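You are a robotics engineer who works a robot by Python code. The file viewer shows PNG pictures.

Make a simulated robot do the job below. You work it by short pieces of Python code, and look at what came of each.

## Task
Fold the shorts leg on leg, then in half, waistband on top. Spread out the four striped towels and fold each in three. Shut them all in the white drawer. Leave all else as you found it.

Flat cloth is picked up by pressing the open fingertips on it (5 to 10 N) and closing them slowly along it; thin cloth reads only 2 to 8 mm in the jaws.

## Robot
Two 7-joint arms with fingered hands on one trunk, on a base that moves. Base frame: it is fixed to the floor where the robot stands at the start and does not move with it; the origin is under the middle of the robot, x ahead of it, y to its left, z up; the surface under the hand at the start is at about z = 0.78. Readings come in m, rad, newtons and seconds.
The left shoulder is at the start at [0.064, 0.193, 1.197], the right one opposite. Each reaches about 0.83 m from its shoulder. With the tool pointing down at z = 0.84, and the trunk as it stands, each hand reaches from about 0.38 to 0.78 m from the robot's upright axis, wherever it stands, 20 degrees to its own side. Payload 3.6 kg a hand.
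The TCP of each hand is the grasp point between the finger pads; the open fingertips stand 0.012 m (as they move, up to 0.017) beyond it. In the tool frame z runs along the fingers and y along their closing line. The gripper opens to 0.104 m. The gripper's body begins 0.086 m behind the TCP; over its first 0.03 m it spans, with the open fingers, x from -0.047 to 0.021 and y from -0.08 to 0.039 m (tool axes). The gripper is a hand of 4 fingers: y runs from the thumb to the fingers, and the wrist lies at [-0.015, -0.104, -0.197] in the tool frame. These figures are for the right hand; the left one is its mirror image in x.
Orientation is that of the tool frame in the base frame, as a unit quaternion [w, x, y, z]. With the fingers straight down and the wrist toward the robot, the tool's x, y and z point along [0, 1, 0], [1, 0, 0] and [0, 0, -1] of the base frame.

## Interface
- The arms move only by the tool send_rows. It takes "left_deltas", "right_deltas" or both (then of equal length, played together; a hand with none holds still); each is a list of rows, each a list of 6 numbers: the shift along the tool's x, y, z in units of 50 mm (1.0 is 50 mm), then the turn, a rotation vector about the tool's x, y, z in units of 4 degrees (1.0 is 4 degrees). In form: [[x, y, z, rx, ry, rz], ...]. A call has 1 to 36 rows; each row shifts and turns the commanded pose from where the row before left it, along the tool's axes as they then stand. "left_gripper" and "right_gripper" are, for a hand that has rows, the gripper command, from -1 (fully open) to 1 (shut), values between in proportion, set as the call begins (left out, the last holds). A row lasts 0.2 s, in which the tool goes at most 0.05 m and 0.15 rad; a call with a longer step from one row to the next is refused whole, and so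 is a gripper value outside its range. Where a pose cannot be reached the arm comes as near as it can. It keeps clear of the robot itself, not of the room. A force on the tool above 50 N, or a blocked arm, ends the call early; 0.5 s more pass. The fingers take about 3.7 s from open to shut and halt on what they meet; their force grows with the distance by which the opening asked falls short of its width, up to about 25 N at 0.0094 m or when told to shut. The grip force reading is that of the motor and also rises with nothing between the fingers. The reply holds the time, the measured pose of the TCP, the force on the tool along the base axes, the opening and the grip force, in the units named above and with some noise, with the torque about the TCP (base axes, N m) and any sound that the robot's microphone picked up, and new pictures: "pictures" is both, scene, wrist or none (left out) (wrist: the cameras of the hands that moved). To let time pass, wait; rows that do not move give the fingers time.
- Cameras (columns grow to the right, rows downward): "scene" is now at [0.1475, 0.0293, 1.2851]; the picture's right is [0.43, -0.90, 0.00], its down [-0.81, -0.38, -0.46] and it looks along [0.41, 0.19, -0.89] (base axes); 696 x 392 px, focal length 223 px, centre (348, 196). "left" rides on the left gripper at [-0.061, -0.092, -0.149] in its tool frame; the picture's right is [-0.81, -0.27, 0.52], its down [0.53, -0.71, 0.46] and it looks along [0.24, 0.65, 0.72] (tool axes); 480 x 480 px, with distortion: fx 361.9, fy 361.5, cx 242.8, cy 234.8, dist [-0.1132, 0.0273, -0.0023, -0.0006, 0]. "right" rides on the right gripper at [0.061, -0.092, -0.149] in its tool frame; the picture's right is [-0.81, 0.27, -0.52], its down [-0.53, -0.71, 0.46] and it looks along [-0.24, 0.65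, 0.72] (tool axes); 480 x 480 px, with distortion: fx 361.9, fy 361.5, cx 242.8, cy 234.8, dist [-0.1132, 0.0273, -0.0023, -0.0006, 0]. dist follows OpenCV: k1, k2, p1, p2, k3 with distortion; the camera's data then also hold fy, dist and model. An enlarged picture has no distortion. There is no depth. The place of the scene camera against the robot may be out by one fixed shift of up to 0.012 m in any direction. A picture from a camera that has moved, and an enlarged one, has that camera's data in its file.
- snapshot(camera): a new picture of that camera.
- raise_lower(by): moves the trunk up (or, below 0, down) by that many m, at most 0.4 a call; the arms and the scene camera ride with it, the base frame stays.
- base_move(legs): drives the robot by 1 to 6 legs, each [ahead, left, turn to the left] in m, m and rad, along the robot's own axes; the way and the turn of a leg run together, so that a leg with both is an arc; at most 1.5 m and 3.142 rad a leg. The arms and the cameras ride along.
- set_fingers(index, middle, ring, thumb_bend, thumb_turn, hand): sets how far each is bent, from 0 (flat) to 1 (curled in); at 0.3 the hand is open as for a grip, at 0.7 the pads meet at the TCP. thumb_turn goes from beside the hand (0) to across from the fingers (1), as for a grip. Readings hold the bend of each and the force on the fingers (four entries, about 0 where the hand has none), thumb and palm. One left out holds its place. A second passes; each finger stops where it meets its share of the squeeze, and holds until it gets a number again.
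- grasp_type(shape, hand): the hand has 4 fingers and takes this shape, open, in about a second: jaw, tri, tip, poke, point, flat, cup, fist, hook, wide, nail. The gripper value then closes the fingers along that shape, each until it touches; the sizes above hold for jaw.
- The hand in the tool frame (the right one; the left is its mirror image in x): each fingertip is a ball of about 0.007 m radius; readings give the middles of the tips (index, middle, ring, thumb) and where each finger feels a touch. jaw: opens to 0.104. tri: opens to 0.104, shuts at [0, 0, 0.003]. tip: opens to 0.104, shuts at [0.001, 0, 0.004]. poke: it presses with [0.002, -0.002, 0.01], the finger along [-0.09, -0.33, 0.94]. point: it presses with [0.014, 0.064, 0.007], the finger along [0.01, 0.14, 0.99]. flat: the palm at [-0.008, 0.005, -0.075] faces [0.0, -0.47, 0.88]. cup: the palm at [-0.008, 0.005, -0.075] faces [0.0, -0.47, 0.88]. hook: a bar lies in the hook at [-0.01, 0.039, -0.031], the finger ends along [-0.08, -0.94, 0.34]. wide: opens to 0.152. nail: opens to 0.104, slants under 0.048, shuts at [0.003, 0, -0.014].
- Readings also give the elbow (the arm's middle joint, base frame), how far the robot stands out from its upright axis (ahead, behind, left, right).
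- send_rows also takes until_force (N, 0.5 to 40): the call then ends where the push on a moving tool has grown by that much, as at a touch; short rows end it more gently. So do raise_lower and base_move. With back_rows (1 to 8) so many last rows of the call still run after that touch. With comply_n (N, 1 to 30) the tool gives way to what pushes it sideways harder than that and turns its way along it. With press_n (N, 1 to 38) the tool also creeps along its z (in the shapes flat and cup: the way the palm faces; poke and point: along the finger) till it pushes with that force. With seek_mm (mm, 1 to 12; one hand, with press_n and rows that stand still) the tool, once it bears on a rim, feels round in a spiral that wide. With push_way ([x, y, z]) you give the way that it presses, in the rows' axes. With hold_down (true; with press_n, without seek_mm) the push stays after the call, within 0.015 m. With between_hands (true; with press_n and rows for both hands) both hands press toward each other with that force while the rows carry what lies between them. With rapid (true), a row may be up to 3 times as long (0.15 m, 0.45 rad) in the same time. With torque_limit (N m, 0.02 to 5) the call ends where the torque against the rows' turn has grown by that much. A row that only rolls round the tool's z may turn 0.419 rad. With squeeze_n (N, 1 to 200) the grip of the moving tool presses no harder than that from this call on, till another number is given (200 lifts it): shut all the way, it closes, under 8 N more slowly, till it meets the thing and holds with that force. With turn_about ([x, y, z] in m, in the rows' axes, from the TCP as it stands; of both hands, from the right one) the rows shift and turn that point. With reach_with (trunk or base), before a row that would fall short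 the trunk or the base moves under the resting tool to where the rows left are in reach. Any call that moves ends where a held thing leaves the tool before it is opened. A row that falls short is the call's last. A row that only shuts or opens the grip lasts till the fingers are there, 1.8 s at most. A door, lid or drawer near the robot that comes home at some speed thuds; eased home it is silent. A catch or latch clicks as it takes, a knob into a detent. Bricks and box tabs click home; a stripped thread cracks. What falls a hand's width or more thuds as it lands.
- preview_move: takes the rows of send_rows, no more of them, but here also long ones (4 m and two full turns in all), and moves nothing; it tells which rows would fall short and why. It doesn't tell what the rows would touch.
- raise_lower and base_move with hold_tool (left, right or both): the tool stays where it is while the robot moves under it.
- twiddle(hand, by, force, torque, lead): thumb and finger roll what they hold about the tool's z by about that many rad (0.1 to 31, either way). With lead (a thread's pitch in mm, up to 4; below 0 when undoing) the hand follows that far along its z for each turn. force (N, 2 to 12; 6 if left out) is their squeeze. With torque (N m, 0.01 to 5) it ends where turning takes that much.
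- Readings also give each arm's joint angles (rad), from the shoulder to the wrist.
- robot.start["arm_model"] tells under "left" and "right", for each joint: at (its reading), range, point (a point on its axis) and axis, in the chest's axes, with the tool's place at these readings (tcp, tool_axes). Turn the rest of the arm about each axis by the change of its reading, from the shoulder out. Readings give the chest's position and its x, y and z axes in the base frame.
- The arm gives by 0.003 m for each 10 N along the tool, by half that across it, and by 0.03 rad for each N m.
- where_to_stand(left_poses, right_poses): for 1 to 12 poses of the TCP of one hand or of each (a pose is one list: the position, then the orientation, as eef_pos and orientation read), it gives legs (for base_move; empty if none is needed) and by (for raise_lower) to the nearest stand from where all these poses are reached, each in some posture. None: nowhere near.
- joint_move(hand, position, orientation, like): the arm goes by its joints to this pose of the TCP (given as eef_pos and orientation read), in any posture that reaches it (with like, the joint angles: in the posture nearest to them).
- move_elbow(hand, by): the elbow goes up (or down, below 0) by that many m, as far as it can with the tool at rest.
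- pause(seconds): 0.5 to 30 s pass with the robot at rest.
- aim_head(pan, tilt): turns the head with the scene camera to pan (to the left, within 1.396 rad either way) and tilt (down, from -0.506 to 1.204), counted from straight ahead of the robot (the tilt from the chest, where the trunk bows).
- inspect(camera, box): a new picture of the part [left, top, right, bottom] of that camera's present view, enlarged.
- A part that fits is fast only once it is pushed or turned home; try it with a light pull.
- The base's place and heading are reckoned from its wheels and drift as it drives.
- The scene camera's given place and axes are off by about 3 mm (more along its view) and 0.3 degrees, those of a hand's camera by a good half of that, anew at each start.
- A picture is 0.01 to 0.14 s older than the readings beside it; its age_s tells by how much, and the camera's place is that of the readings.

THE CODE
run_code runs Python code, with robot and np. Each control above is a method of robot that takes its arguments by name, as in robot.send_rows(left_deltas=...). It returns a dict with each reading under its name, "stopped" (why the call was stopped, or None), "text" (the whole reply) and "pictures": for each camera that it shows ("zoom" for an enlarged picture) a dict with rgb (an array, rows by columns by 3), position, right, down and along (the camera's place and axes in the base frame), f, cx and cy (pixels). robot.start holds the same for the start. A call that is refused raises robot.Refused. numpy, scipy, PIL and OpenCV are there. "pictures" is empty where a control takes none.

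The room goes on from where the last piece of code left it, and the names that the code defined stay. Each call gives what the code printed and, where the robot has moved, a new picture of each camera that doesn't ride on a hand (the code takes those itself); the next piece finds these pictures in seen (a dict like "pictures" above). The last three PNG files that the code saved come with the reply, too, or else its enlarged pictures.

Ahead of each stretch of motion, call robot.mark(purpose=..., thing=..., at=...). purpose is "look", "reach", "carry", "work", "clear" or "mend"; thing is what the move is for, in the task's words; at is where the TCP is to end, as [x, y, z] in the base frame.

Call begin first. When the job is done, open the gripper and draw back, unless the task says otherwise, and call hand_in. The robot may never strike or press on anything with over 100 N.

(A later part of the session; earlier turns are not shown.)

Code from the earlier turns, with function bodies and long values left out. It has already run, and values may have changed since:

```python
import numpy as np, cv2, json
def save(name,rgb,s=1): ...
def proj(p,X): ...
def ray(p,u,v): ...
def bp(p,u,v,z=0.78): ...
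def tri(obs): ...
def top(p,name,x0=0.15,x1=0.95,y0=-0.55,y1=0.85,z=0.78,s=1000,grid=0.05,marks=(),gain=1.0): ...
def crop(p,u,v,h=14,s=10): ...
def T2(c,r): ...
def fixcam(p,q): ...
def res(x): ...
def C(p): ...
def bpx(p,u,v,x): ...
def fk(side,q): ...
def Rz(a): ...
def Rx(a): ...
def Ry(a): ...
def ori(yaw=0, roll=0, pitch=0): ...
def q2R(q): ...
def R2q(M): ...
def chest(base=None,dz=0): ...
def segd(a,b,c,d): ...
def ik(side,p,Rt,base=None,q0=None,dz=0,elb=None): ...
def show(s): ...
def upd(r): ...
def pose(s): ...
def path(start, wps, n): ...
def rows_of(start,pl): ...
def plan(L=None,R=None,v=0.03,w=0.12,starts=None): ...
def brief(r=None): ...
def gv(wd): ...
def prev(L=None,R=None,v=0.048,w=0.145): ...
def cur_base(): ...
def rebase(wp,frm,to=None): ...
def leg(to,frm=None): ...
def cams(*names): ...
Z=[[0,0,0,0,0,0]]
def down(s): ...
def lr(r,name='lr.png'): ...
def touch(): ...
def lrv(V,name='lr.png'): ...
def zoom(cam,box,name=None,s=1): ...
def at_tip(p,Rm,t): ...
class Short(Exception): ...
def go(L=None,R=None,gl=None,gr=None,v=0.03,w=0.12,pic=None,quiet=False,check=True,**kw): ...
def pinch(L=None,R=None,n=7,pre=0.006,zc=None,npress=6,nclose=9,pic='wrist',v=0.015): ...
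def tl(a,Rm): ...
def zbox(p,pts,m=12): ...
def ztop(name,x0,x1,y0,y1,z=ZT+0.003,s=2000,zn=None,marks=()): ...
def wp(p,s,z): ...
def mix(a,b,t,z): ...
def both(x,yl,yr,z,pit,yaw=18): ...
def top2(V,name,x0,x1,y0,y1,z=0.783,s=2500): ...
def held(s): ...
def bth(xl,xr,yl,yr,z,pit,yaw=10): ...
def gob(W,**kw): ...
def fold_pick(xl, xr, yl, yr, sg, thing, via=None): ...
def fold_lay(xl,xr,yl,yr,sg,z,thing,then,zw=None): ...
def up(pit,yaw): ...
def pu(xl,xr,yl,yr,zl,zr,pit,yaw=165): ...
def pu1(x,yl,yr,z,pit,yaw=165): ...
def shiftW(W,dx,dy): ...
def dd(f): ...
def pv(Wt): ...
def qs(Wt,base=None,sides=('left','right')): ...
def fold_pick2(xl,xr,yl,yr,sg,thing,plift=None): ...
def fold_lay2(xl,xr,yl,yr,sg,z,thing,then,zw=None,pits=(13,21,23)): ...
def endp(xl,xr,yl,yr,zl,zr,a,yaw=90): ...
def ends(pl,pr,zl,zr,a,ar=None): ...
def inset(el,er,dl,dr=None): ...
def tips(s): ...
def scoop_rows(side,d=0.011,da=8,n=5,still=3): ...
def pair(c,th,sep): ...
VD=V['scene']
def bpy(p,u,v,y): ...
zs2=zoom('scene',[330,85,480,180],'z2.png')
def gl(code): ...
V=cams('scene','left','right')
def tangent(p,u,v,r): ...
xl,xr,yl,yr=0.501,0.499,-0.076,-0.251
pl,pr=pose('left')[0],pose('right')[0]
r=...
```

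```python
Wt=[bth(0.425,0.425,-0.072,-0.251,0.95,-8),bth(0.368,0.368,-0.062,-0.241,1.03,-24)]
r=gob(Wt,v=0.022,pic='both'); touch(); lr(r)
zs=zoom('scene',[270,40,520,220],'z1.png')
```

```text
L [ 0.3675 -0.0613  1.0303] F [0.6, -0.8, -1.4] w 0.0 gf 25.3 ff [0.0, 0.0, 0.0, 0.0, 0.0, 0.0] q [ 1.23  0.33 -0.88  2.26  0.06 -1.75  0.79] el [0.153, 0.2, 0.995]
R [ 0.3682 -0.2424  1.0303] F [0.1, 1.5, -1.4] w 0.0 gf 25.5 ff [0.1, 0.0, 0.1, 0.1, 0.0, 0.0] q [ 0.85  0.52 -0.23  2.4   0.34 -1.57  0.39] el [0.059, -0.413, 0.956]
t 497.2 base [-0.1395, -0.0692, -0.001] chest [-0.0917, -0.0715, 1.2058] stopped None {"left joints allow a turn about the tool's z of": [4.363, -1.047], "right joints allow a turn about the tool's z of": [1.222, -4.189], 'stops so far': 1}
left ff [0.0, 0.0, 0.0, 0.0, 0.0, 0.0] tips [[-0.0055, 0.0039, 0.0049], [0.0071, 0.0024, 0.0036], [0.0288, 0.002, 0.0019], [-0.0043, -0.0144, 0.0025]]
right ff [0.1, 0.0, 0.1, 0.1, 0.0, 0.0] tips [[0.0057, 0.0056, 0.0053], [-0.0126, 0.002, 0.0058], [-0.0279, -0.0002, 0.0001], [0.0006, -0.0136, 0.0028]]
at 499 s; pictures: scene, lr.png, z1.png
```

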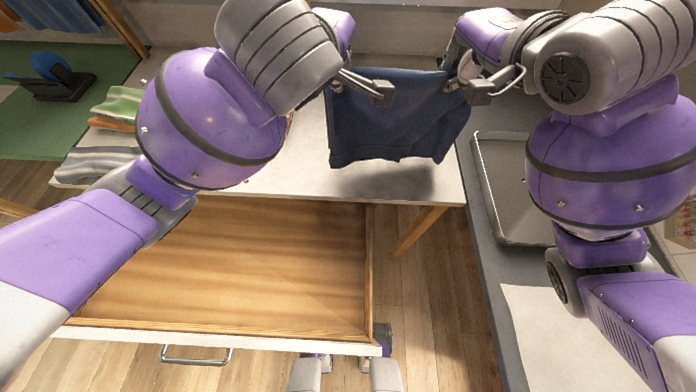

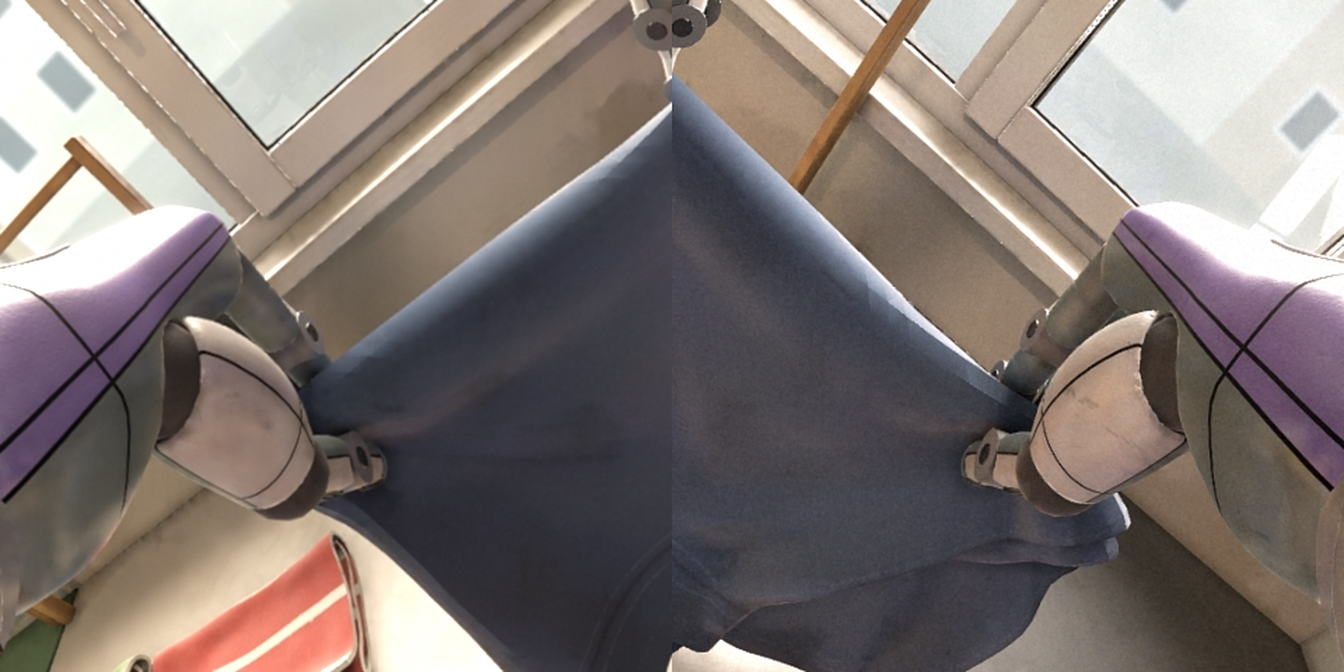

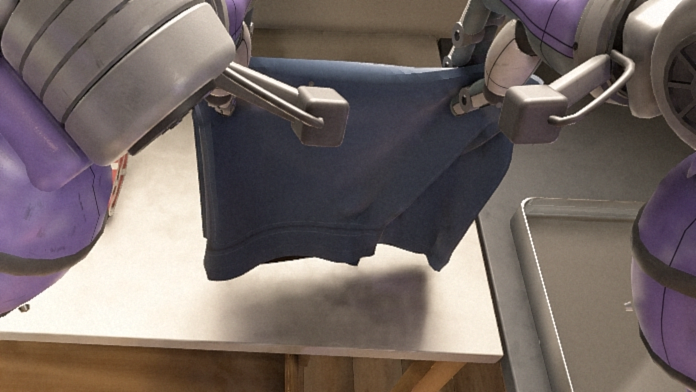

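```python
print([np.round(bpx(zs,u,v,0.36),3).tolist() for u,v in [(210,281),(357,266),(438,271),(512,160)]])
r=upd(robot.base_move(legs=[leg((-0.40,0.085,0))])); brief(r)
V=cams('scene','left','right'); save('sc.png',V['scene']['rgb'],2)
```

```text
[[0.36, -0.033, 0.771], [0.36, -0.208, 0.803], [0.36, -0.308, 0.793], [0.36, -0.312, 0.962]]
L [0.1078 0.0893 1.0301] F [0.3, -0.3, -0.8] w 0.0 gf 24.6 ff [0.0, 0.1, 0.0, 0.0, 0.0, 0.1] q [ 1.23  0.33 -0.88  2.26  0.06 -1.75  0.79] el [-0.107, 0.35, 0.995]
R [ 0.1082 -0.0912  1.0306] F [0.1, 0.7, -1.1] w 0.0 gf 24.7 ff [0.0, 0.0, 0.0, 0.0, 0.0, 0.0] q [ 0.85  0.52 -0.23  2.4   0.34 -1.57  0.39] el [-0.201, -0.262, 0.956]
t 503.3 base [-0.3955, 0.0795, -0.0] chest [-0.3518, 0.0796, 1.2059] stopped None {'stops so far': 1}
at 505 s; pictures: scene, sc.png
```

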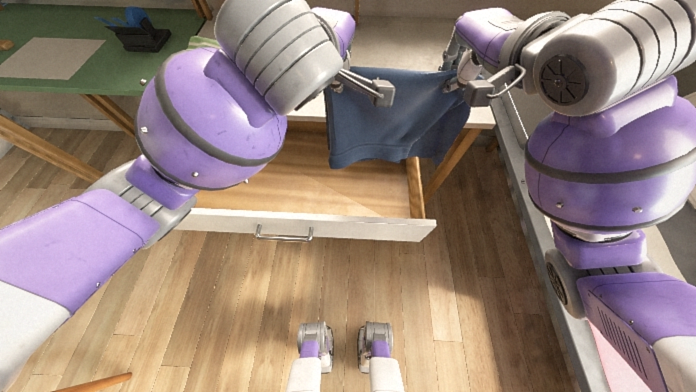

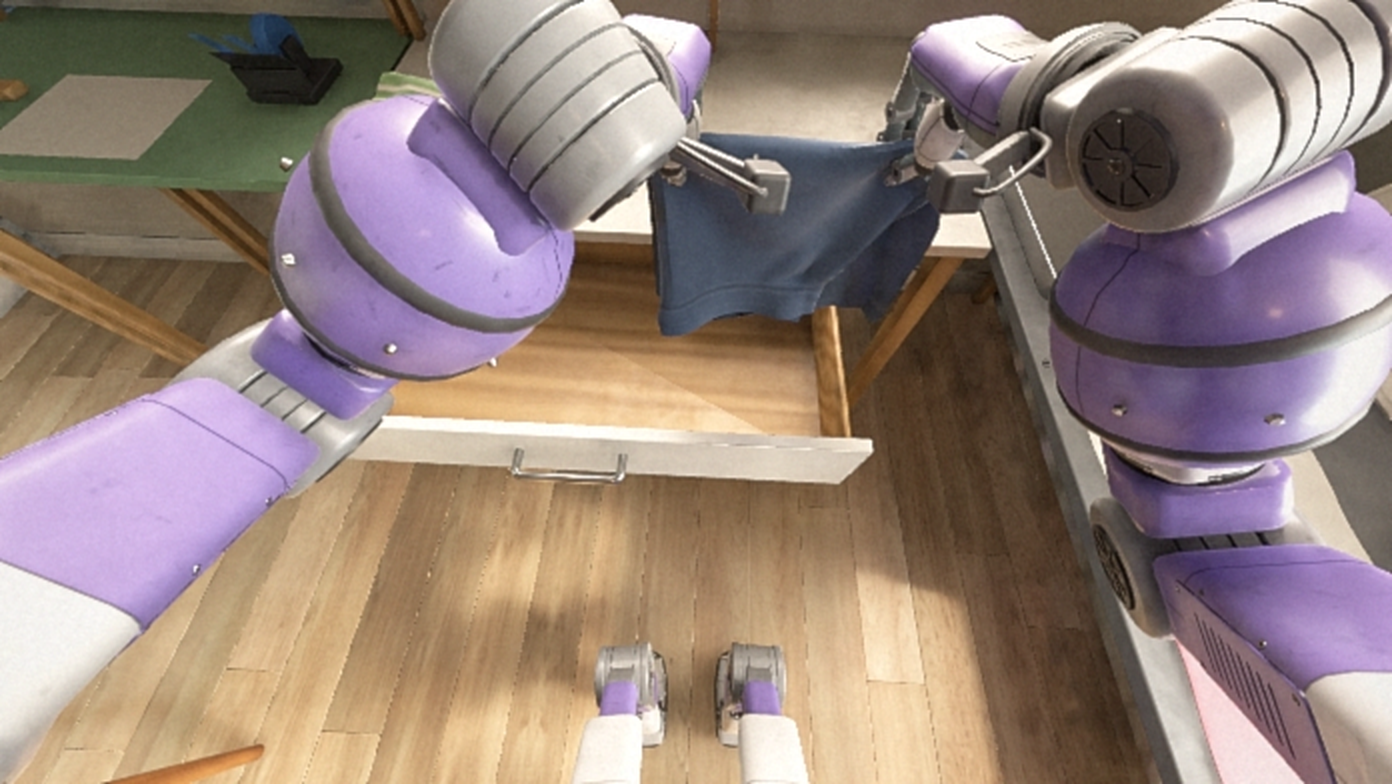

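```python
V=cams('scene','left','right'); S=V['scene']
print(cur_base(), np.round(pose('left')[0],3), np.round(pose('right')[0],3), held('left'), held('right'))
zs=zoom('scene',[280,90,500,250],'z1.png')
print('front top inner',np.round([bp(S,u/2,v/2,0.75) for u,v in [(400,417),(650,429),(870,439)]],3).tolist())
print('table edge',np.round([bp(S,u/2,v/2,0.78) for u,v in [(590,230),(645,232),(960,247)]],3).tolist())
print('right wall inner top',np.round([bp(S,u/2,v/2,0.725) for u,v in [(834,436),(824,312)]],3).tolist())
print('floor at right wall',np.round([bpy(S,820/2,432/2,-0.112),bpy(S,811/2,318/2,-0.12)],3).tolist())
lrv(V)
```

```text
(-0.3955, 0.0795, np.float64(-0.0)) [0.108 0.089 1.03 ] [ 0.108 -0.091  1.031] True True
front top inner [[-0.006, 0.449, 0.75], [-0.023, 0.132, 0.75], [-0.037, -0.144, 0.75]]
table edge [[0.29, 0.233, 0.78], [0.286, 0.15, 0.78], [0.257, -0.322, 0.78]]
right wall inner top [[-0.023, -0.108, 0.725], [0.179, -0.122, 0.725]]
floor at right wall [[0.011, -0.112, 0.654], [0.21, -0.12, 0.667]]
at 507 s; pictures: z1.png, lr.png
```

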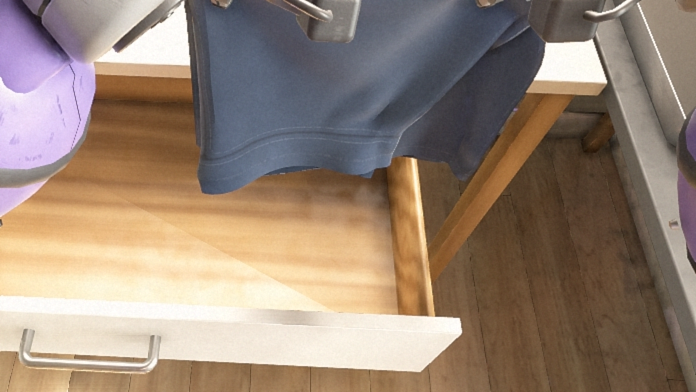

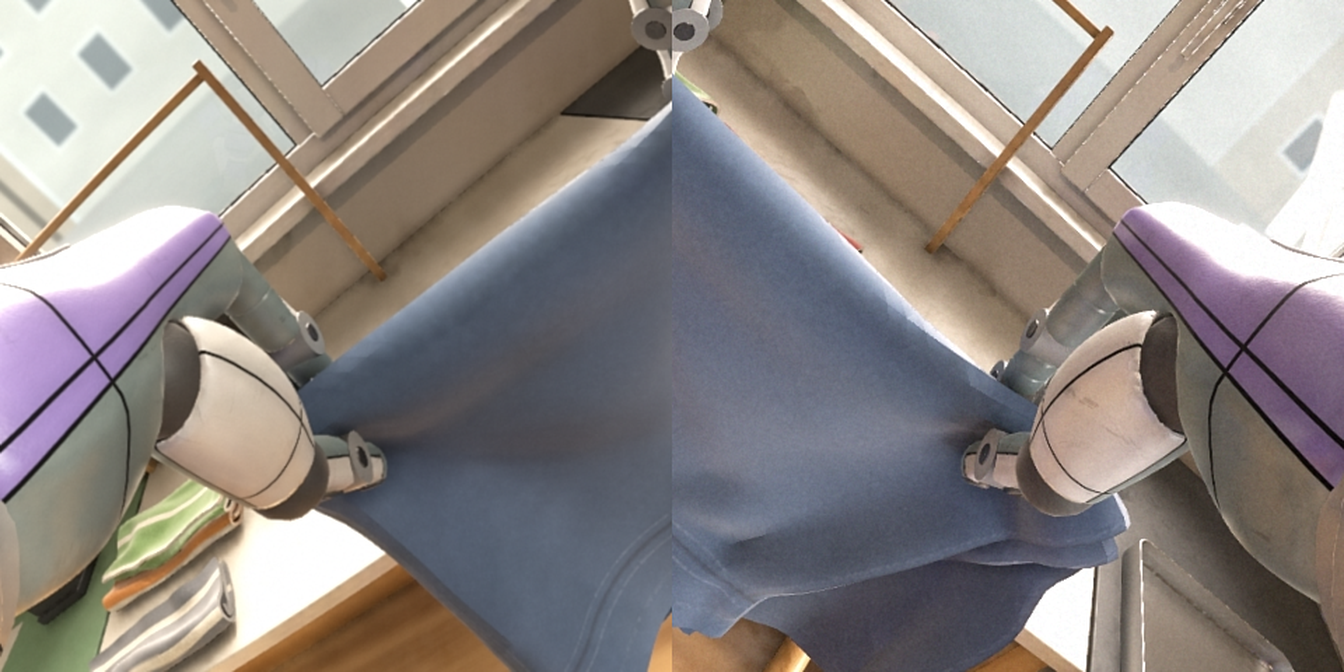

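```python
for z_ in (0.625,0.635,0.645,0.655):
    a1,a2=bp(VD,749/2,590/2,z_),bp(VD,747/2,380/2,z_); b1,b2=bp(zs,398,310,z_),bp(zs,386,175,z_)
    f=lambda p,q,x: p[1]+(q[1]-p[1])*(x-p[0])/(q[0]-p[0])
    print(z_,round(f(a1,a2,0.12),4),round(f(b1,b2,0.12),4),'back',np.round(bp(zs,150,100,z_),3))
print('waist R corner',tri([(zs,384,167),(V['right'],(722-672)/1.4,637/1.4)]))
print('wall top',np.round([bp(zs,428,312,0.725),bp(zs,412,160,0.725)],3).tolist())
yl,yr=0.188,0.009
Wd=[bth(0.075,0.07,yl-0.03,yr-0.03,0.97,-24),bth(0.035,0.027,yl,yr,0.895,-22),bth(0.035,0.027,yl,yr,0.865,-18),bth(0.14,0.132,yl-0.004,yr-0.004,0.76,3),bth(0.225,0.217,yl-0.008,yr-0.008,0.685,8),bth(0.245,0.237,yl-0.009,yr-0.009,0.672,8)]
pv(Wd); qs(Wd)
```

```text
0.625 -0.1263 -0.1272 back [0.374 0.219 0.625]
0.635 -0.1251 -0.1243 back [0.364 0.217 0.635]
0.645 -0.1239 -0.1214 back [0.355 0.215 0.645]
0.655 -0.1228 -0.1184 back [0.345 0.213 0.655]
waist R corner (array([ 0.0952, -0.0672,  0.8246]), [0.0011, 0.0011])
wall top [[-0.021, -0.123, 0.725], [0.181, -0.135, 0.725]]
every row is in reach
l [0.075 0.158 0.97 ] [ 0.65  0.22 -0.47  2.43 -0.12 -1.53  0.33] err 0.000
l [0.035 0.188 0.895] [ 0.35  0.37 -0.42  2.44 -0.14 -1.26  0.4 ] err 0.000
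l [0.035 0.188 0.865] [ 0.35  0.37 -0.42  2.37 -0.11 -1.24  0.41] err 0.000
l [0.14  0.184 0.76 ] [ 0.77  0.24 -0.44  1.64  0.2  -1.25  0.29] err 0.000
l [0.225 0.18  0.685] [ 1.12  0.07 -0.46  0.79  0.3  -0.9   0.13] err 0.000
l [0.245 0.179 0.672] [ 1.29 -0.02 -0.45  0.39  0.35 -0.7   0.02] err 0.000
r [ 0.07  -0.021  0.97 ] [ 0.63  0.28 -0.41  2.46 -0.05 -1.51  0.33] err 0.000
r [0.027 0.009 0.895] [ 0.38  0.28 -0.55  2.43 -0.28 -1.31  0.42] err 0.000
r [0.027 0.009 0.865] [ 0.37  0.28 -0.54  2.36 -0.24 -1.29  0.43] err 0.000
r [0.132 0.005 0.76 ] [ 0.76  0.17 -0.47  1.64  0.13 -1.28  0.32] err 0.000
r [0.217 0.001 0.685] [ 1.1   0.03 -0.46  0.83  0.24 -0.92  0.17] err 0.000
r [0.237 0.    0.672] [ 1.24 -0.04 -0.45  0.49  0.28 -0.74  0.1 ] err 0.000
at 507 s; pictures: scene
```

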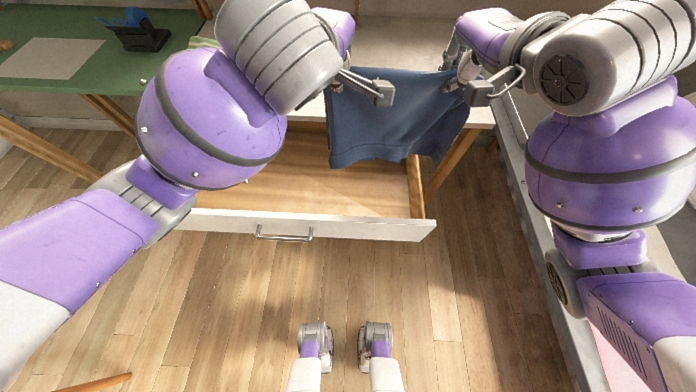

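```python
yl,yr=0.190,0.011
Wd=[bth(0.075,0.07,yl-0.03,yr-0.03,0.97,-24),bth(0.034,0.026,yl,yr,0.90,-23),bth(0.032,0.024,yl,yr,0.864,-20),bth(0.135,0.127,yl-0.004,yr-0.004,0.762,-6),bth(0.215,0.206,yl-0.008,yr-0.008,0.695,-10),bth(0.246,0.236,yl-0.009,yr-0.009,0.675,-16)]
pv(Wd)
r=gob(Wd,v=[0.025,0.022,0.016,0.02,0.018,0.01],pic='both'); touch(); lr(r)
zs=zoom('scene',[270,100,470,240],'z1.png')
```

```text
every row is in reach
L [0.2464 0.1802 0.6757] F [0.1, 0.4, -0.2] w 0.0 gf 25.4 ff [0.1, 0.1, 0.0, 0.0, 0.0, 0.1] q [ 1.04  0.24 -0.88  0.93 -0.08 -0.45  0.82] el [-0.146, 0.326, 0.952]
R [0.2361 0.0022 0.6753] F [-0.4, 0.4, -0.4] w 0.0 gf 25.0 ff [0.0, 0.0, 0.0, 0.0, 0.0, 0.1] q [ 0.92  0.11 -0.58  0.96 -0.14 -0.48  0.54] el [-0.17, -0.131, 0.93]
t 513.3 base [-0.3958, 0.0797, -0.0] chest [-0.3517, 0.0795, 1.2056] stopped None {"left joints allow a turn about the tool's z of": [0.349, -1.047], "right joints allow a turn about the tool's z of": [1.047, -0.349], 'stops so far': 1}
left ff [0.1, 0.1, 0.0, 0.0, 0.0, 0.1] tips [[-0.0055, 0.0039, 0.0049], [0.0071, 0.0024, 0.0036], [0.0288, 0.002, 0.0019], [-0.0043, -0.0144, 0.0025]]
right ff [0.0, 0.0, 0.0, 0.0, 0.0, 0.1] tips [[0.0069, 0.0039, 0.0048], [-0.0123, 0.0018, 0.0045], [-0.0279, -0.0002, 0.0001], [0.0006, -0.0149, 0.0036]]
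at 513 s; pictures: scene, lr.png, z1.png
```

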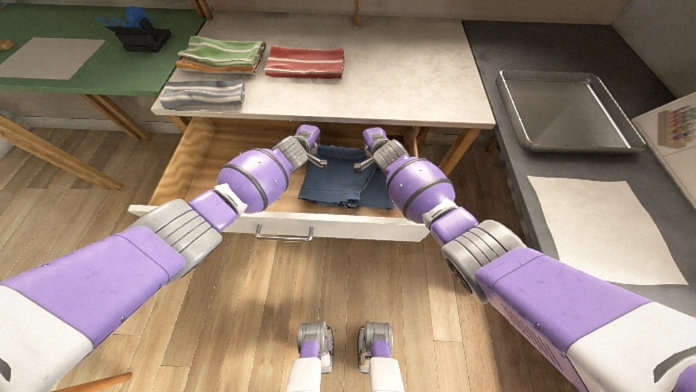

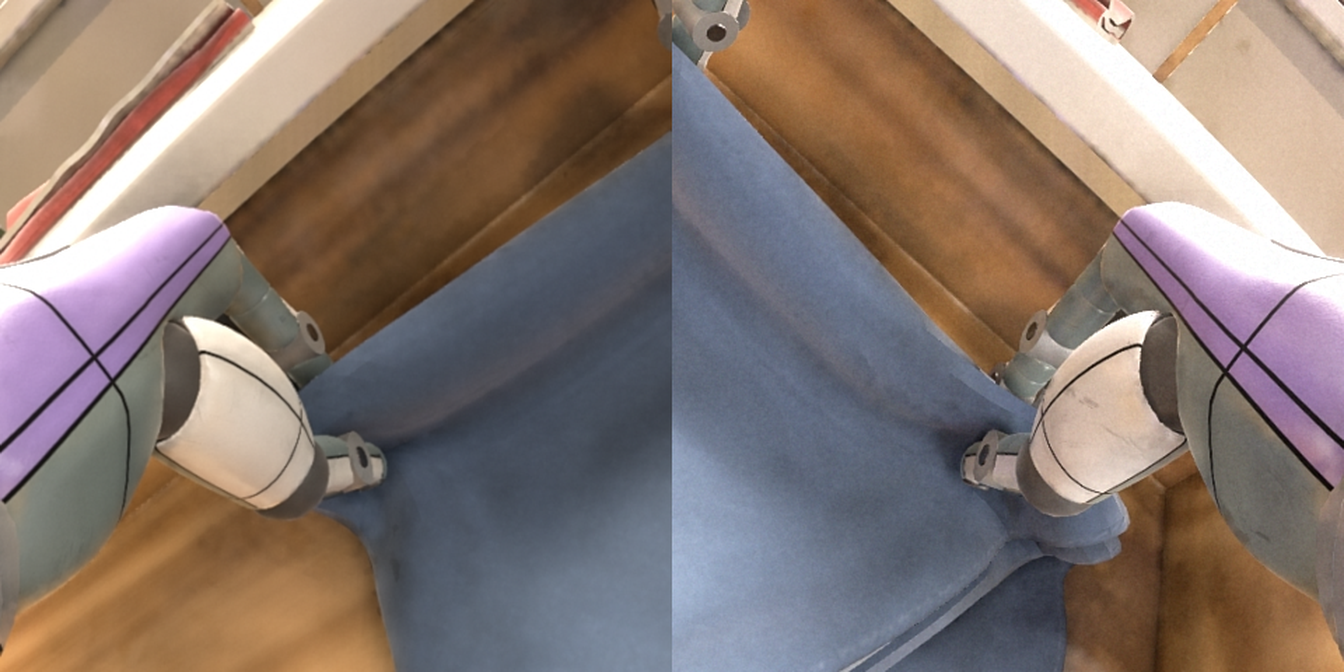

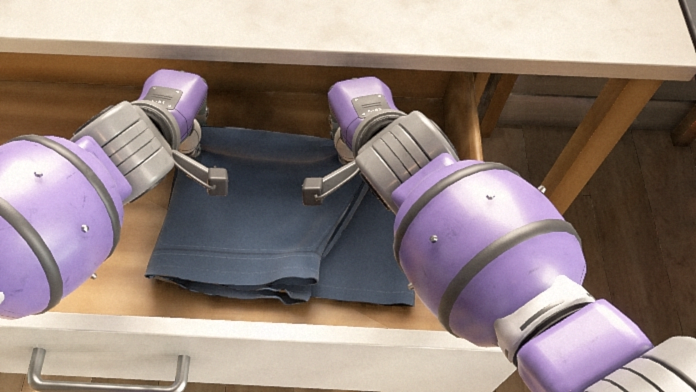

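```python
robot.mark(purpose='clear',thing='shorts, let go',at=[0.19,-0.02,0.87])
yl,yr=0.181,0.002
Wd=[bth(0.247,0.237,yl,yr,0.673,-17),bth(0.248,0.238,yl,yr,0.679,-26),bth(0.238,0.226,yl,yr,0.705,-28),bth(0.205,0.195,yl,yr-0.005,0.75,-22),bth(0.195,0.19,yl,yr-0.022,0.87,-10)]
r=gob(Wd,gl=gv(0.055),gr=gv(0.055),v=[0.0007,0.0016,0.009,0.02,0.03],pic='both'); lr(r)
zs=zoom('scene',[270,100,470,240],'z1.png')
```

```text
L [0.196  0.1804 0.8701] F [0.5, 0.3, 0.0] w 0.0552 gf 0.1 ff [0.1, 0.0, 0.0, 0.0, 0.0, 0.1] q [ 1.1   0.51 -0.79  1.76  0.3  -1.21  0.66] el [-0.145, 0.405, 0.985]
R [ 0.1899 -0.02    0.8691] F [-0.2, 0.1, 0.0] w 0.0552 gf 0.1 ff [0.1, 0.1, 0.0, 0.0, 0.0, 0.0] q [ 0.94  0.33 -0.53  1.78  0.19 -1.28  0.42] el [-0.171, -0.199, 0.944]
t 518.7 base [-0.3958, 0.0797, -0.0] chest [-0.3517, 0.0795, 1.2057] stopped None {"left joints allow a turn about the tool's z of": [2.269, -2.618], "right joints allow a turn about the tool's z of": [2.618, -2.443], 'stops so far': 1}
at 519 s; pictures: scene, lr.png, z1.png
```

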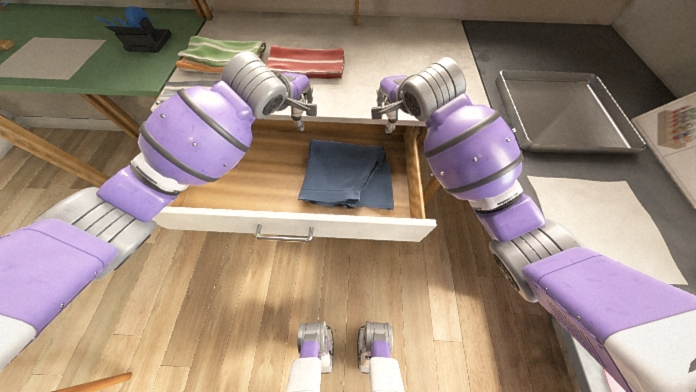

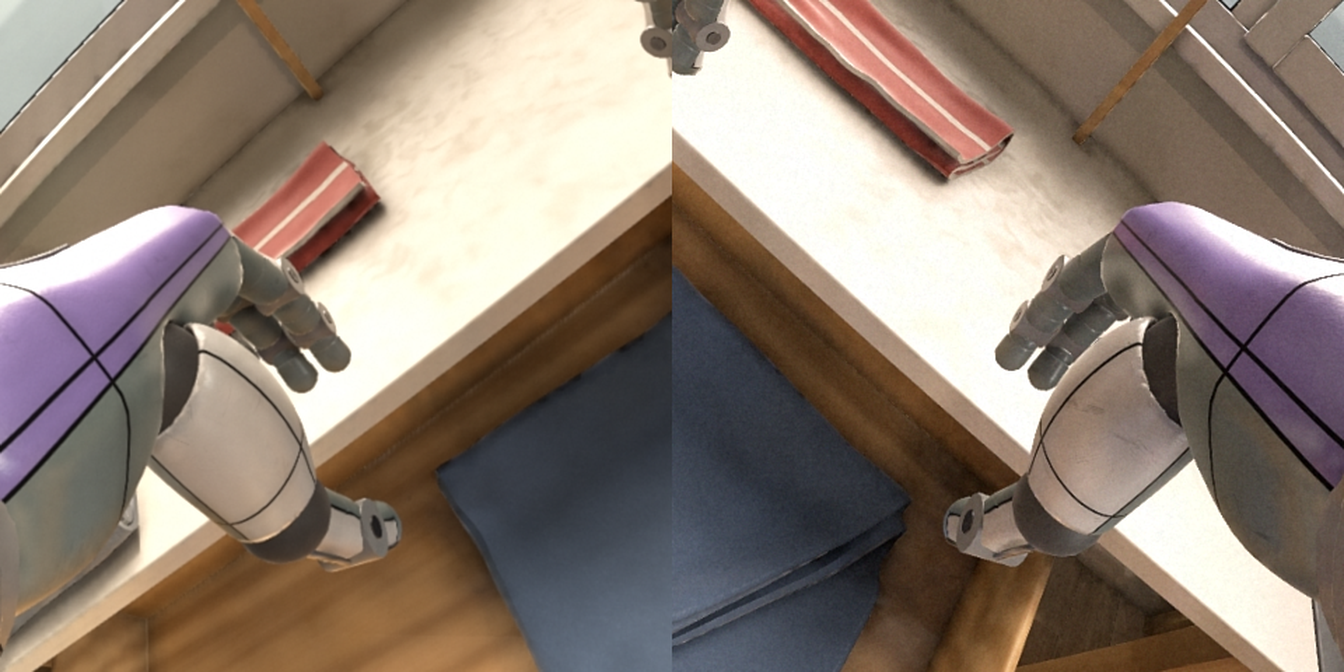

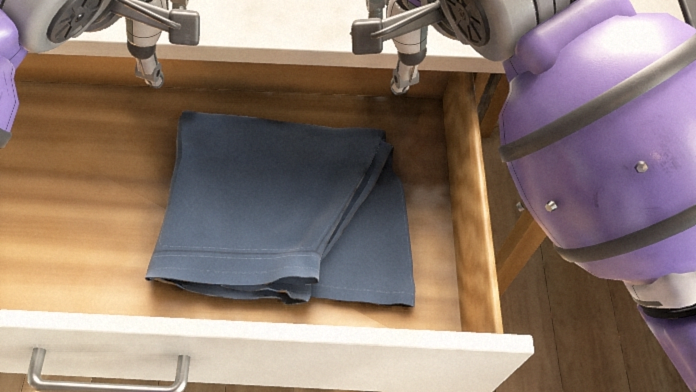

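```python
print('shorts',np.round([bp(zs,u,v,0.655) for u,v in [(181,112),(146,279),(415,306),(392,143)]],3).tolist())
robot.mark(purpose='reach',thing='red striped towel, folded, by its near edge',at=[0.47,0.125,0.80])
r=upd(robot.base_move(legs=[leg((-0.15,0.225,0))])); brief(r)
V=cams('scene','left','right'); lrv(V)
zs=zoom('scene',[270,95,430,185],'z1.png')
```

```text
shorts [[0.302, 0.205, 0.655], [0.066, 0.227, 0.655], [0.033, -0.066, 0.655], [0.253, -0.059, 0.655]]
L [0.437  0.3256 0.8696] F [0.5, 0.4, 0.1] w 0.0552 gf 0.1 ff [0.0, 0.0, 0.0, 0.1, 0.0, 0.0] q [ 1.1   0.51 -0.79  1.76  0.3  -1.21  0.66] el [0.095, 0.548, 0.985]
R [0.4314 0.1247 0.8691] F [-0.1, -0.2, 0.0] w 0.0552 gf 0.1 ff [0.1, 0.0, 0.0, 0.0, 0.1, 0.0] q [ 0.93  0.33 -0.53  1.78  0.19 -1.28  0.42] el [0.071, -0.056, 0.944]
t 521.0 base [-0.1558, 0.2204, 0.003] chest [-0.1101, 0.2226, 1.2057] stopped None {'stops so far': 1}
at 521 s; pictures: scene, lr.png, z1.png
```

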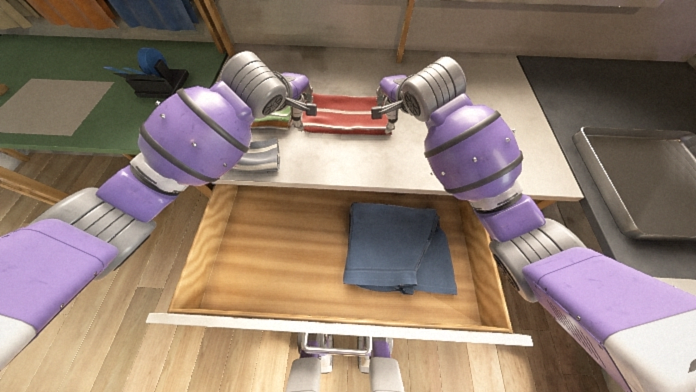

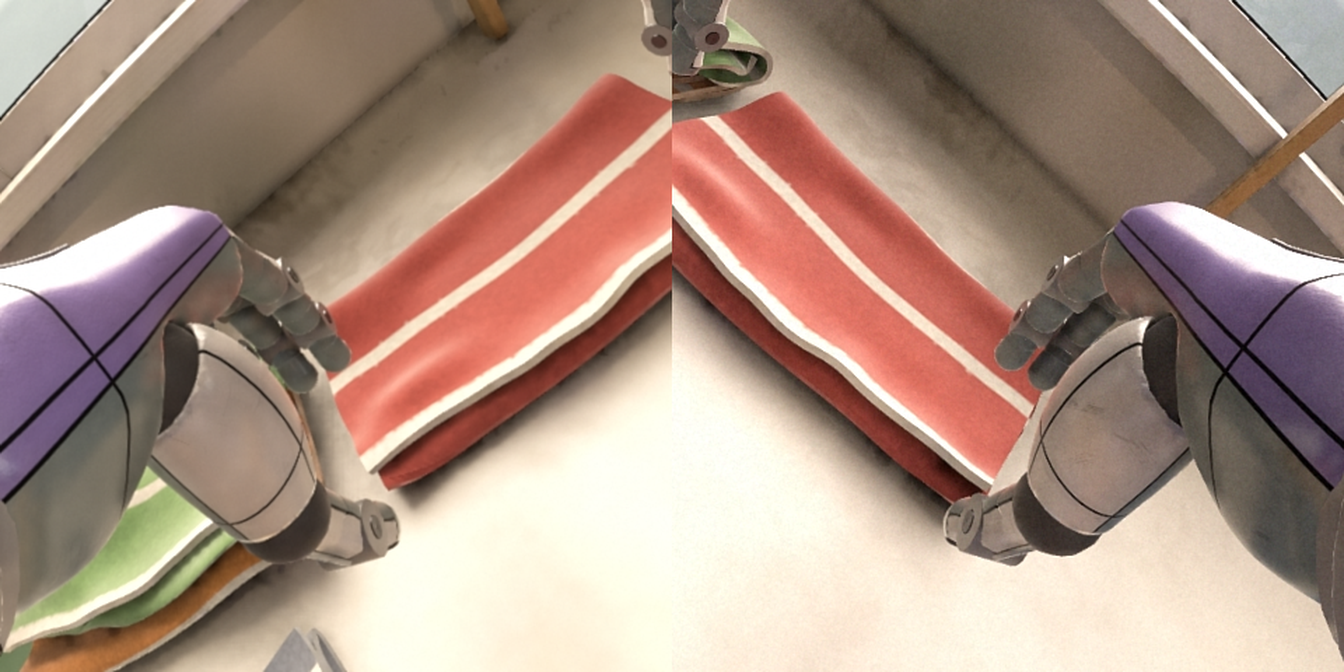

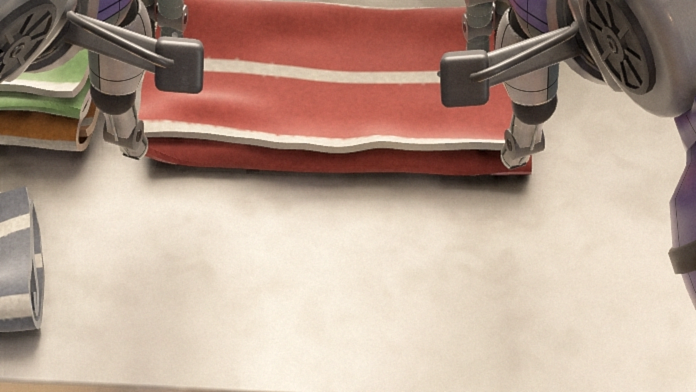

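```python
def near_ext(p,u,v,r,z0=0.78):
    a=bp(p,u,v,z0+0.005); b=bp(p,u,v,z0+0.04); d=(b-a)[[0,2]]; d/=np.linalg.norm(d)
    zc=z0+r; x=a[0]+(zc-a[2])*d[0]/d[1]; return round(float(x+r/abs(d[1])-r),4), round(float(bp(p,u,v,zc-0.004)[1]),3)
print('L',near_ext(V['left'],420/1.4,477/1.4,0.009),near_ext(V['left'],470/1.4,443/1.4,0.009),'R',near_ext(V['right'],(935-672)/1.4,488/1.4,0.009),near_ext(V['right'],(890-672)/1.4,450/1.4,0.009))
print('scene',near_ext(zs,180,166,0.009),near_ext(zs,495,175,0.009))
print('hem',np.round([bp(V['left'],400/1.4,445/1.4,0.803),bp(V['right'],(965-672)/1.4,468/1.4,0.803)],3).tolist())
print('sides',np.round([bp(V['left'],345/1.4,425/1.4,0.797),bp(V['right'],(1020-672)/1.4,435/1.4,0.797)],3).tolist())
```

```text
L (0.4589, 0.331) (0.4564, 0.3) R (0.4488, 0.116) (0.45, 0.145)
scene (0.454, 0.322) (0.4474, 0.115)
hem [[0.469, 0.327, 0.803], [0.457, 0.112, 0.803]]
sides [[0.509, 0.35, 0.797], [0.504, 0.091, 0.797]]
at 521 s; pictures: none, as the robot has not moved
```

```python
def near_grip(xl,xr,yl,yr,z,pit,d=0.015,da=6,n=7,hover=0.03,press=6):
    r=gob([bth(xl-0.002,xr-0.002,yl,yr,z+hover,pit),bth(xl,xr,yl,yr,z,pit)],v=[0.02,0.01],quiet=True)
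    r=upd(robot.send_rows(left_deltas=Z*5,right_deltas=Z*5,press_n=press)); brief(r); touch()
    return r
def scoop(d=0.015,da=6,n=7,press=6,dr=None):
    r=upd(robot.send_rows(left_deltas=scoop_rows('left',d,da,n,4),right_deltas=scoop_rows('right',d if dr is None else dr,da,n,4),left_gripper=1,right_gripper=1,press_n=press,pictures='wrist')); brief(r); touch()
    return r
r=near_grip(0.478,0.469,0.318,0.124,0.803,-8.5)
robot.mark(purpose='carry',thing='red striped towel, folded, into the drawer',at=[0.13,0.31,0.66])
r=scoop(); lr(r,'a.png')
pl,pr=pose('left')[0],pose('right')[0]
r=gob([bth(pl[0]+0.001,pr[0]+0.001,pl[1],pr[1],0.818,-13),bth(pl[0]+0.012,pr[0]+0.012,pl[1]+0.001,pr[1]-0.001,0.86,-10)],v=[0.008,0.015],pic='both'); touch(); lr(r)
zs=zoom('scene',[270,75,430,165],'z1.png')
```

```text
L [0.478  0.318  0.7983] F [0.0, 0.7, 5.5] w 0.0552 gf 0.1 ff [0.0, 0.1, 0.1, 0.1, 3.7, 0.1] q [ 1.12  0.38 -0.82  1.39  0.28 -0.98  0.59] el [0.109, 0.51, 0.977]
R [0.47   0.1244 0.798 ] F [-0.8, -0.4, 6.6] w 0.0552 gf 0.1 ff [0.1, 0.0, 0.1, 0.0, 5.3, 0.0] q [ 0.97  0.26 -0.55  1.44  0.18 -1.03  0.37] el [0.083, -0.034, 0.945]
t 524.7 base [-0.1555, 0.2205, 0.003] chest [-0.1112, 0.2225, 1.2058] stopped None {'left_mean force': [0.23, 0.56, 3.37], 'left_touch': [None, None, None, [-0.0036, -0.0397, 0.0122]], 'right_mean force': [-0.41, -0.12, 3.2], 'right_touch': [None, None, None, [0.0042, -0.0399, 0.012]], "left joints allow a turn about the tool's z of": [1.396, -1.745], "right joints allow a turn about the tool's z of": [1.745, -1.571], 'stops so far': 1}
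left ff [0.0, 0.1, 0.1, 0.1, 3.7, 0.1] tips [[-0.0059, 0.0349, 0.004], [0.0116, 0.0351, 0.0038], [0.0281, 0.0352, -0.0003], [0.0003, -0.0363, 0.0032]]
right ff [0.1, 0.0, 0.1, 0.0, 5.3, 0.0] tips [[0.0056, 0.034, 0.0041], [-0.011, 0.035, 0.0036], [-0.0268, 0.0351, 0.0006], [-0.0002, -0.0349, 0.0026]]
L [0.4943 0.3152 0.8005] F [2.2, 1.1, 8.3] w 0.0 gf 25.4 ff [0.0, 0.0, 0.0, 0.1, 0.0, 0.0] q [ 1.09  0.36 -0.81  1.37  0.18 -0.85  0.63] el [0.104, 0.507, 0.97]
R [0.4858 0.1275 0.7999] F [0.2, 0.4, 7.0] w 0.0028 gf 25.1 ff [0.0, 0.0, 0.0, 0.0, 0.0, 0.1] q [ 0.95  0.25 -0.54  1.42  0.13 -0.88  0.39] el [0.077, -0.032, 0.941]
t 527.4 base [-0.1555, 0.2206, 0.004] chest [-0.1112, 0.2227, 1.2058] stopped None {'left_mean force': [1.91, -0.3, 6.8], 'right_mean force': [0.99, 0.42, 6.38], "left joints allow a turn about the tool's z of": [1.571, -1.745], "right joints allow a turn about the tool's z of": [1.92, -1.571], 'stops so far': 1}
left ff [0.0, 0.0, 0.0, 0.1, 0.0, 0.0] tips [[-0.0072, 0.0064, 0.0044], [0.0105, 0.0076, 0.0042], [0.0281, 0.0001, 0.0007], [-0.0016, -0.0131, 0.0031]]
right ff [0.0, 0.0, 0.0, 0.0, 0.0, 0.1] tips [[0.0072, 0.0084, 0.0049], [-0.0114, 0.0064, 0.0036], [-0.0278, 0.0011, -0.0004], [0.0002, -0.0126, 0.0026]]
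L [0.5049 0.3164 0.8547] F [0.5, -1.5, -0.2] w 0.0 gf 24.7 ff [0.0, 0.1, 0.0, 0.0, 0.0, 0.0] q [ 1.22  0.36 -0.78  1.4   0.34 -1.05  0.53] el [0.131, 0.506, 0.997]
R [0.497  0.1263 0.8545] F [0.3, 1.7, -0.4] w 0.0 gf 24.8 ff [0.1, 0.0, 0.1, 0.1, 0.1, 0.1] q [ 1.09  0.23 -0.52  1.44  0.22 -1.14  0.33] el [0.112, -0.027, 0.966]
t 529.1 base [-0.1555, 0.2206, 0.003] chest [-0.1102, 0.2225, 1.2057] stopped None {"left joints allow a turn about the tool's z of": [1.396, -1.571], "right joints allow a turn about the tool's z of": [1.745, -1.396], 'stops so far': 1}
  OFF left [-0.0014  0.0002 -0.0053] 0.2
  OFF right [-0.0008 -0.0002 -0.0055] 0.7
left ff [0.0, 0.1, 0.0, 0.0, 0.0, 0.0] tips [[-0.007, 0.0049, 0.0052], [0.0083, 0.0048, 0.0045], [0.0281, 0.0001, 0.0007], [-0.0013, -0.014, 0.0038]]
right ff [0.1, 0.0, 0.1, 0.1, 0.1, 0.1] tips [[0.0068, 0.0049, 0.0049], [-0.0143, 0.0042, 0.0054], [-0.0277, 0.0001, 0.0001], [0.0001, -0.0144, 0.0035]]
at 530 s; pictures: scene, a.png, lr.png, z1.png
```

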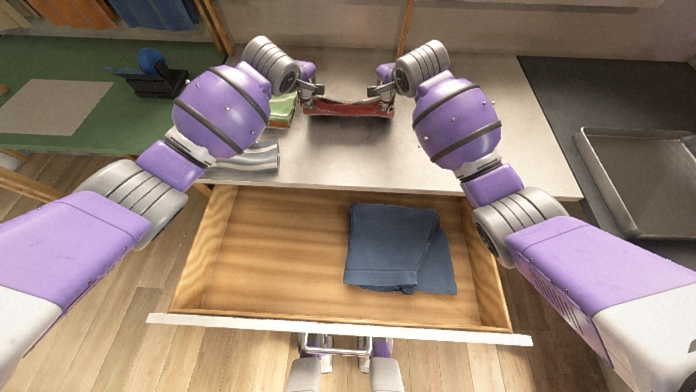

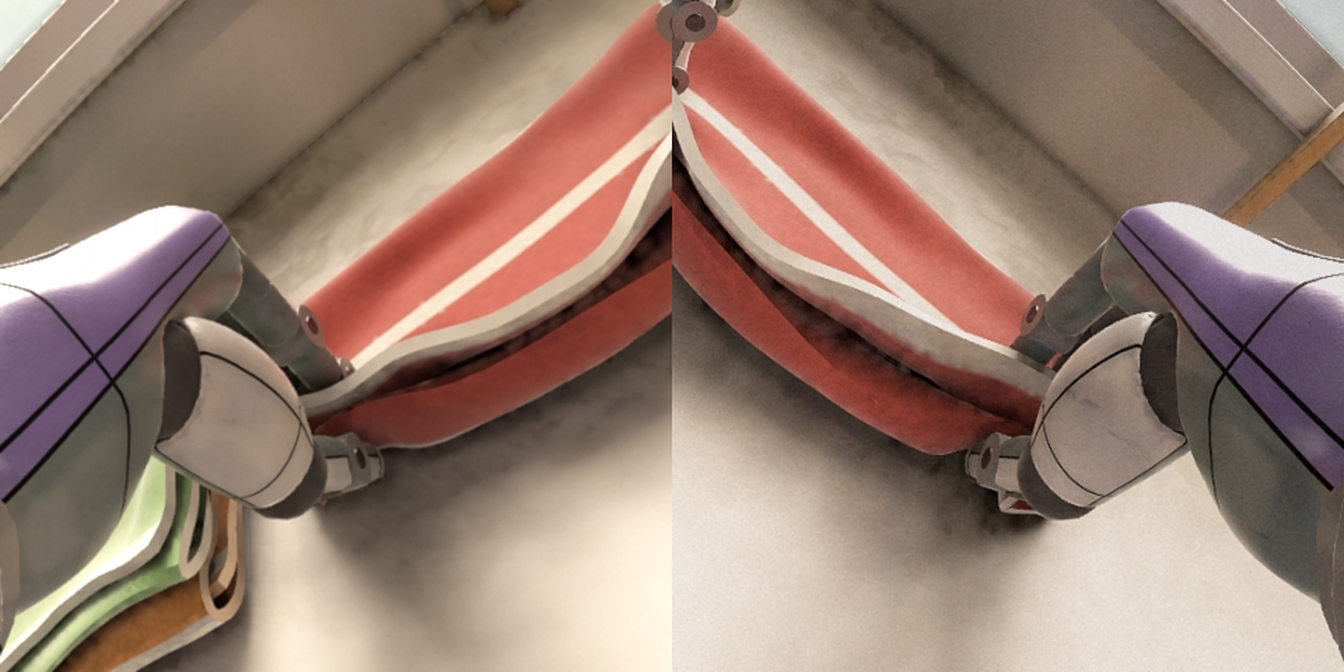

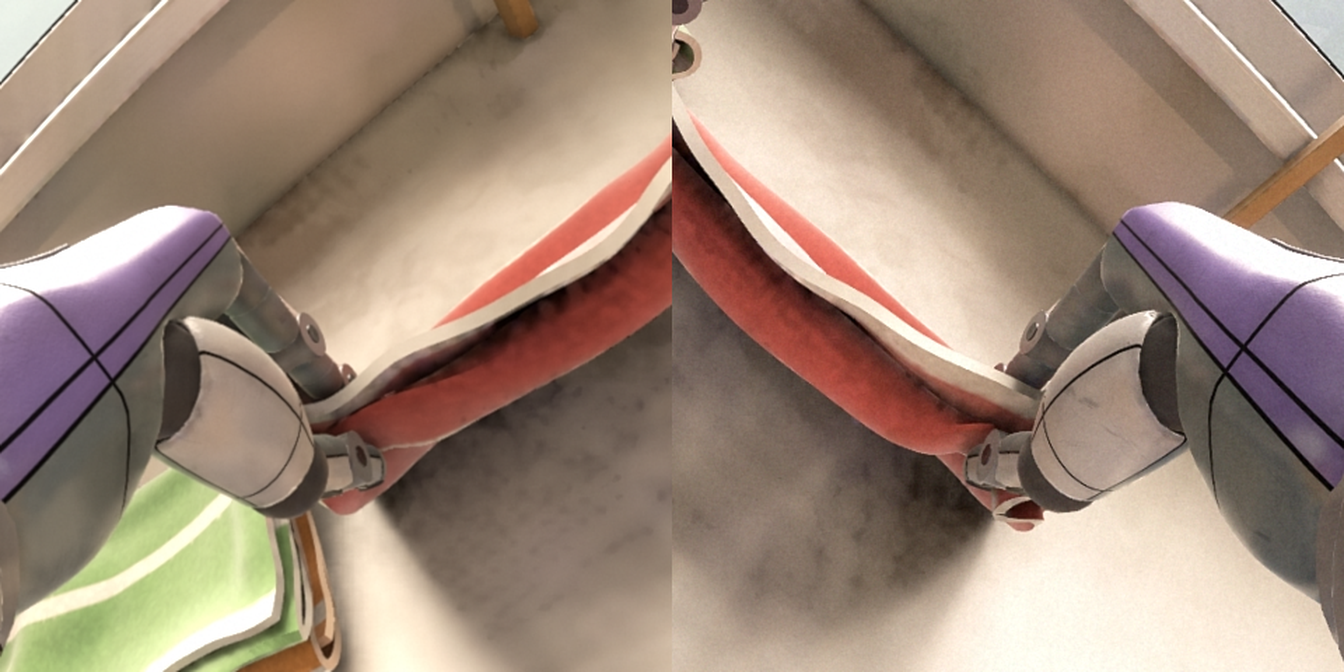

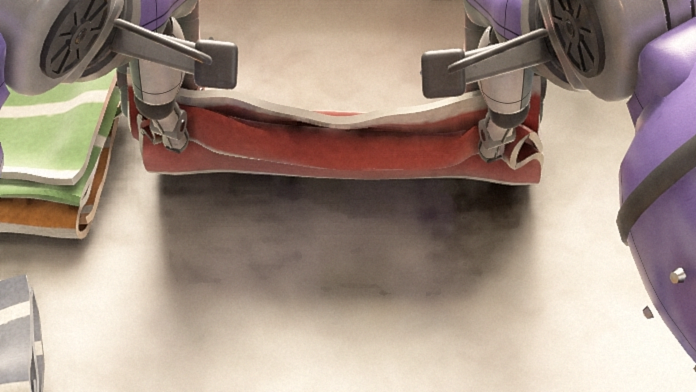

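```python
Wt=[bth(0.505,0.498,0.316,0.126,0.925,-14),bth(0.40,0.393,0.316,0.126,0.94,-24),bth(0.305,0.297,0.316,0.126,0.93,-30)]
pv(Wt)
r=gob(Wt,v=[0.02,0.026,0.022],quiet=True)
r=upd(robot.base_move(legs=[leg((-0.20,0.41,0))])); brief(r); touch()
V=cams('scene','left','right'); lrv(V); S=V['scene']; save('sc.png',S['rgb'],2)
```

```text
every row is in reach
L [0.2621 0.5014 0.931 ] F [0.4, -0.2, -0.1] w 0.0 gf 25.1 ff [0.1, 0.0, 0.1, 0.0, 0.0, 0.0] q [ 0.73  0.67 -0.82  2.42 -0.25 -1.32  0.87] el [-0.044, 0.78, 0.955]
R [0.2528 0.3113 0.9303] F [0.0, 0.6, -0.1] w 0.0 gf 24.6 ff [0.0, 0.0, 0.0, 0.0, 0.1, 0.0] q [ 0.48  0.47 -0.56  2.45 -0.24 -1.24  0.57] el [-0.104, 0.092, 0.913]
t 535.5 base [-0.2016, 0.4088, -0.003] chest [-0.1543, 0.4104, 1.2061] stopped None {'stops so far': 1}
left ff [0.1, 0.0, 0.1, 0.0, 0.0, 0.0] tips [[-0.0072, 0.0062, 0.0054], [0.0066, 0.0058, 0.0056], [0.0281, 0.0001, 0.0007], [-0.0026, -0.0125, 0.0033]]
right ff [0.0, 0.0, 0.0, 0.0, 0.1, 0.0] tips [[0.0076, 0.0063, 0.0047], [-0.0145, 0.0037, 0.0064], [-0.0277, 0.0001, 0.0001], [0.0011, -0.0124, 0.0043]]
at 536 s; pictures: scene, lr.png, sc.png
```

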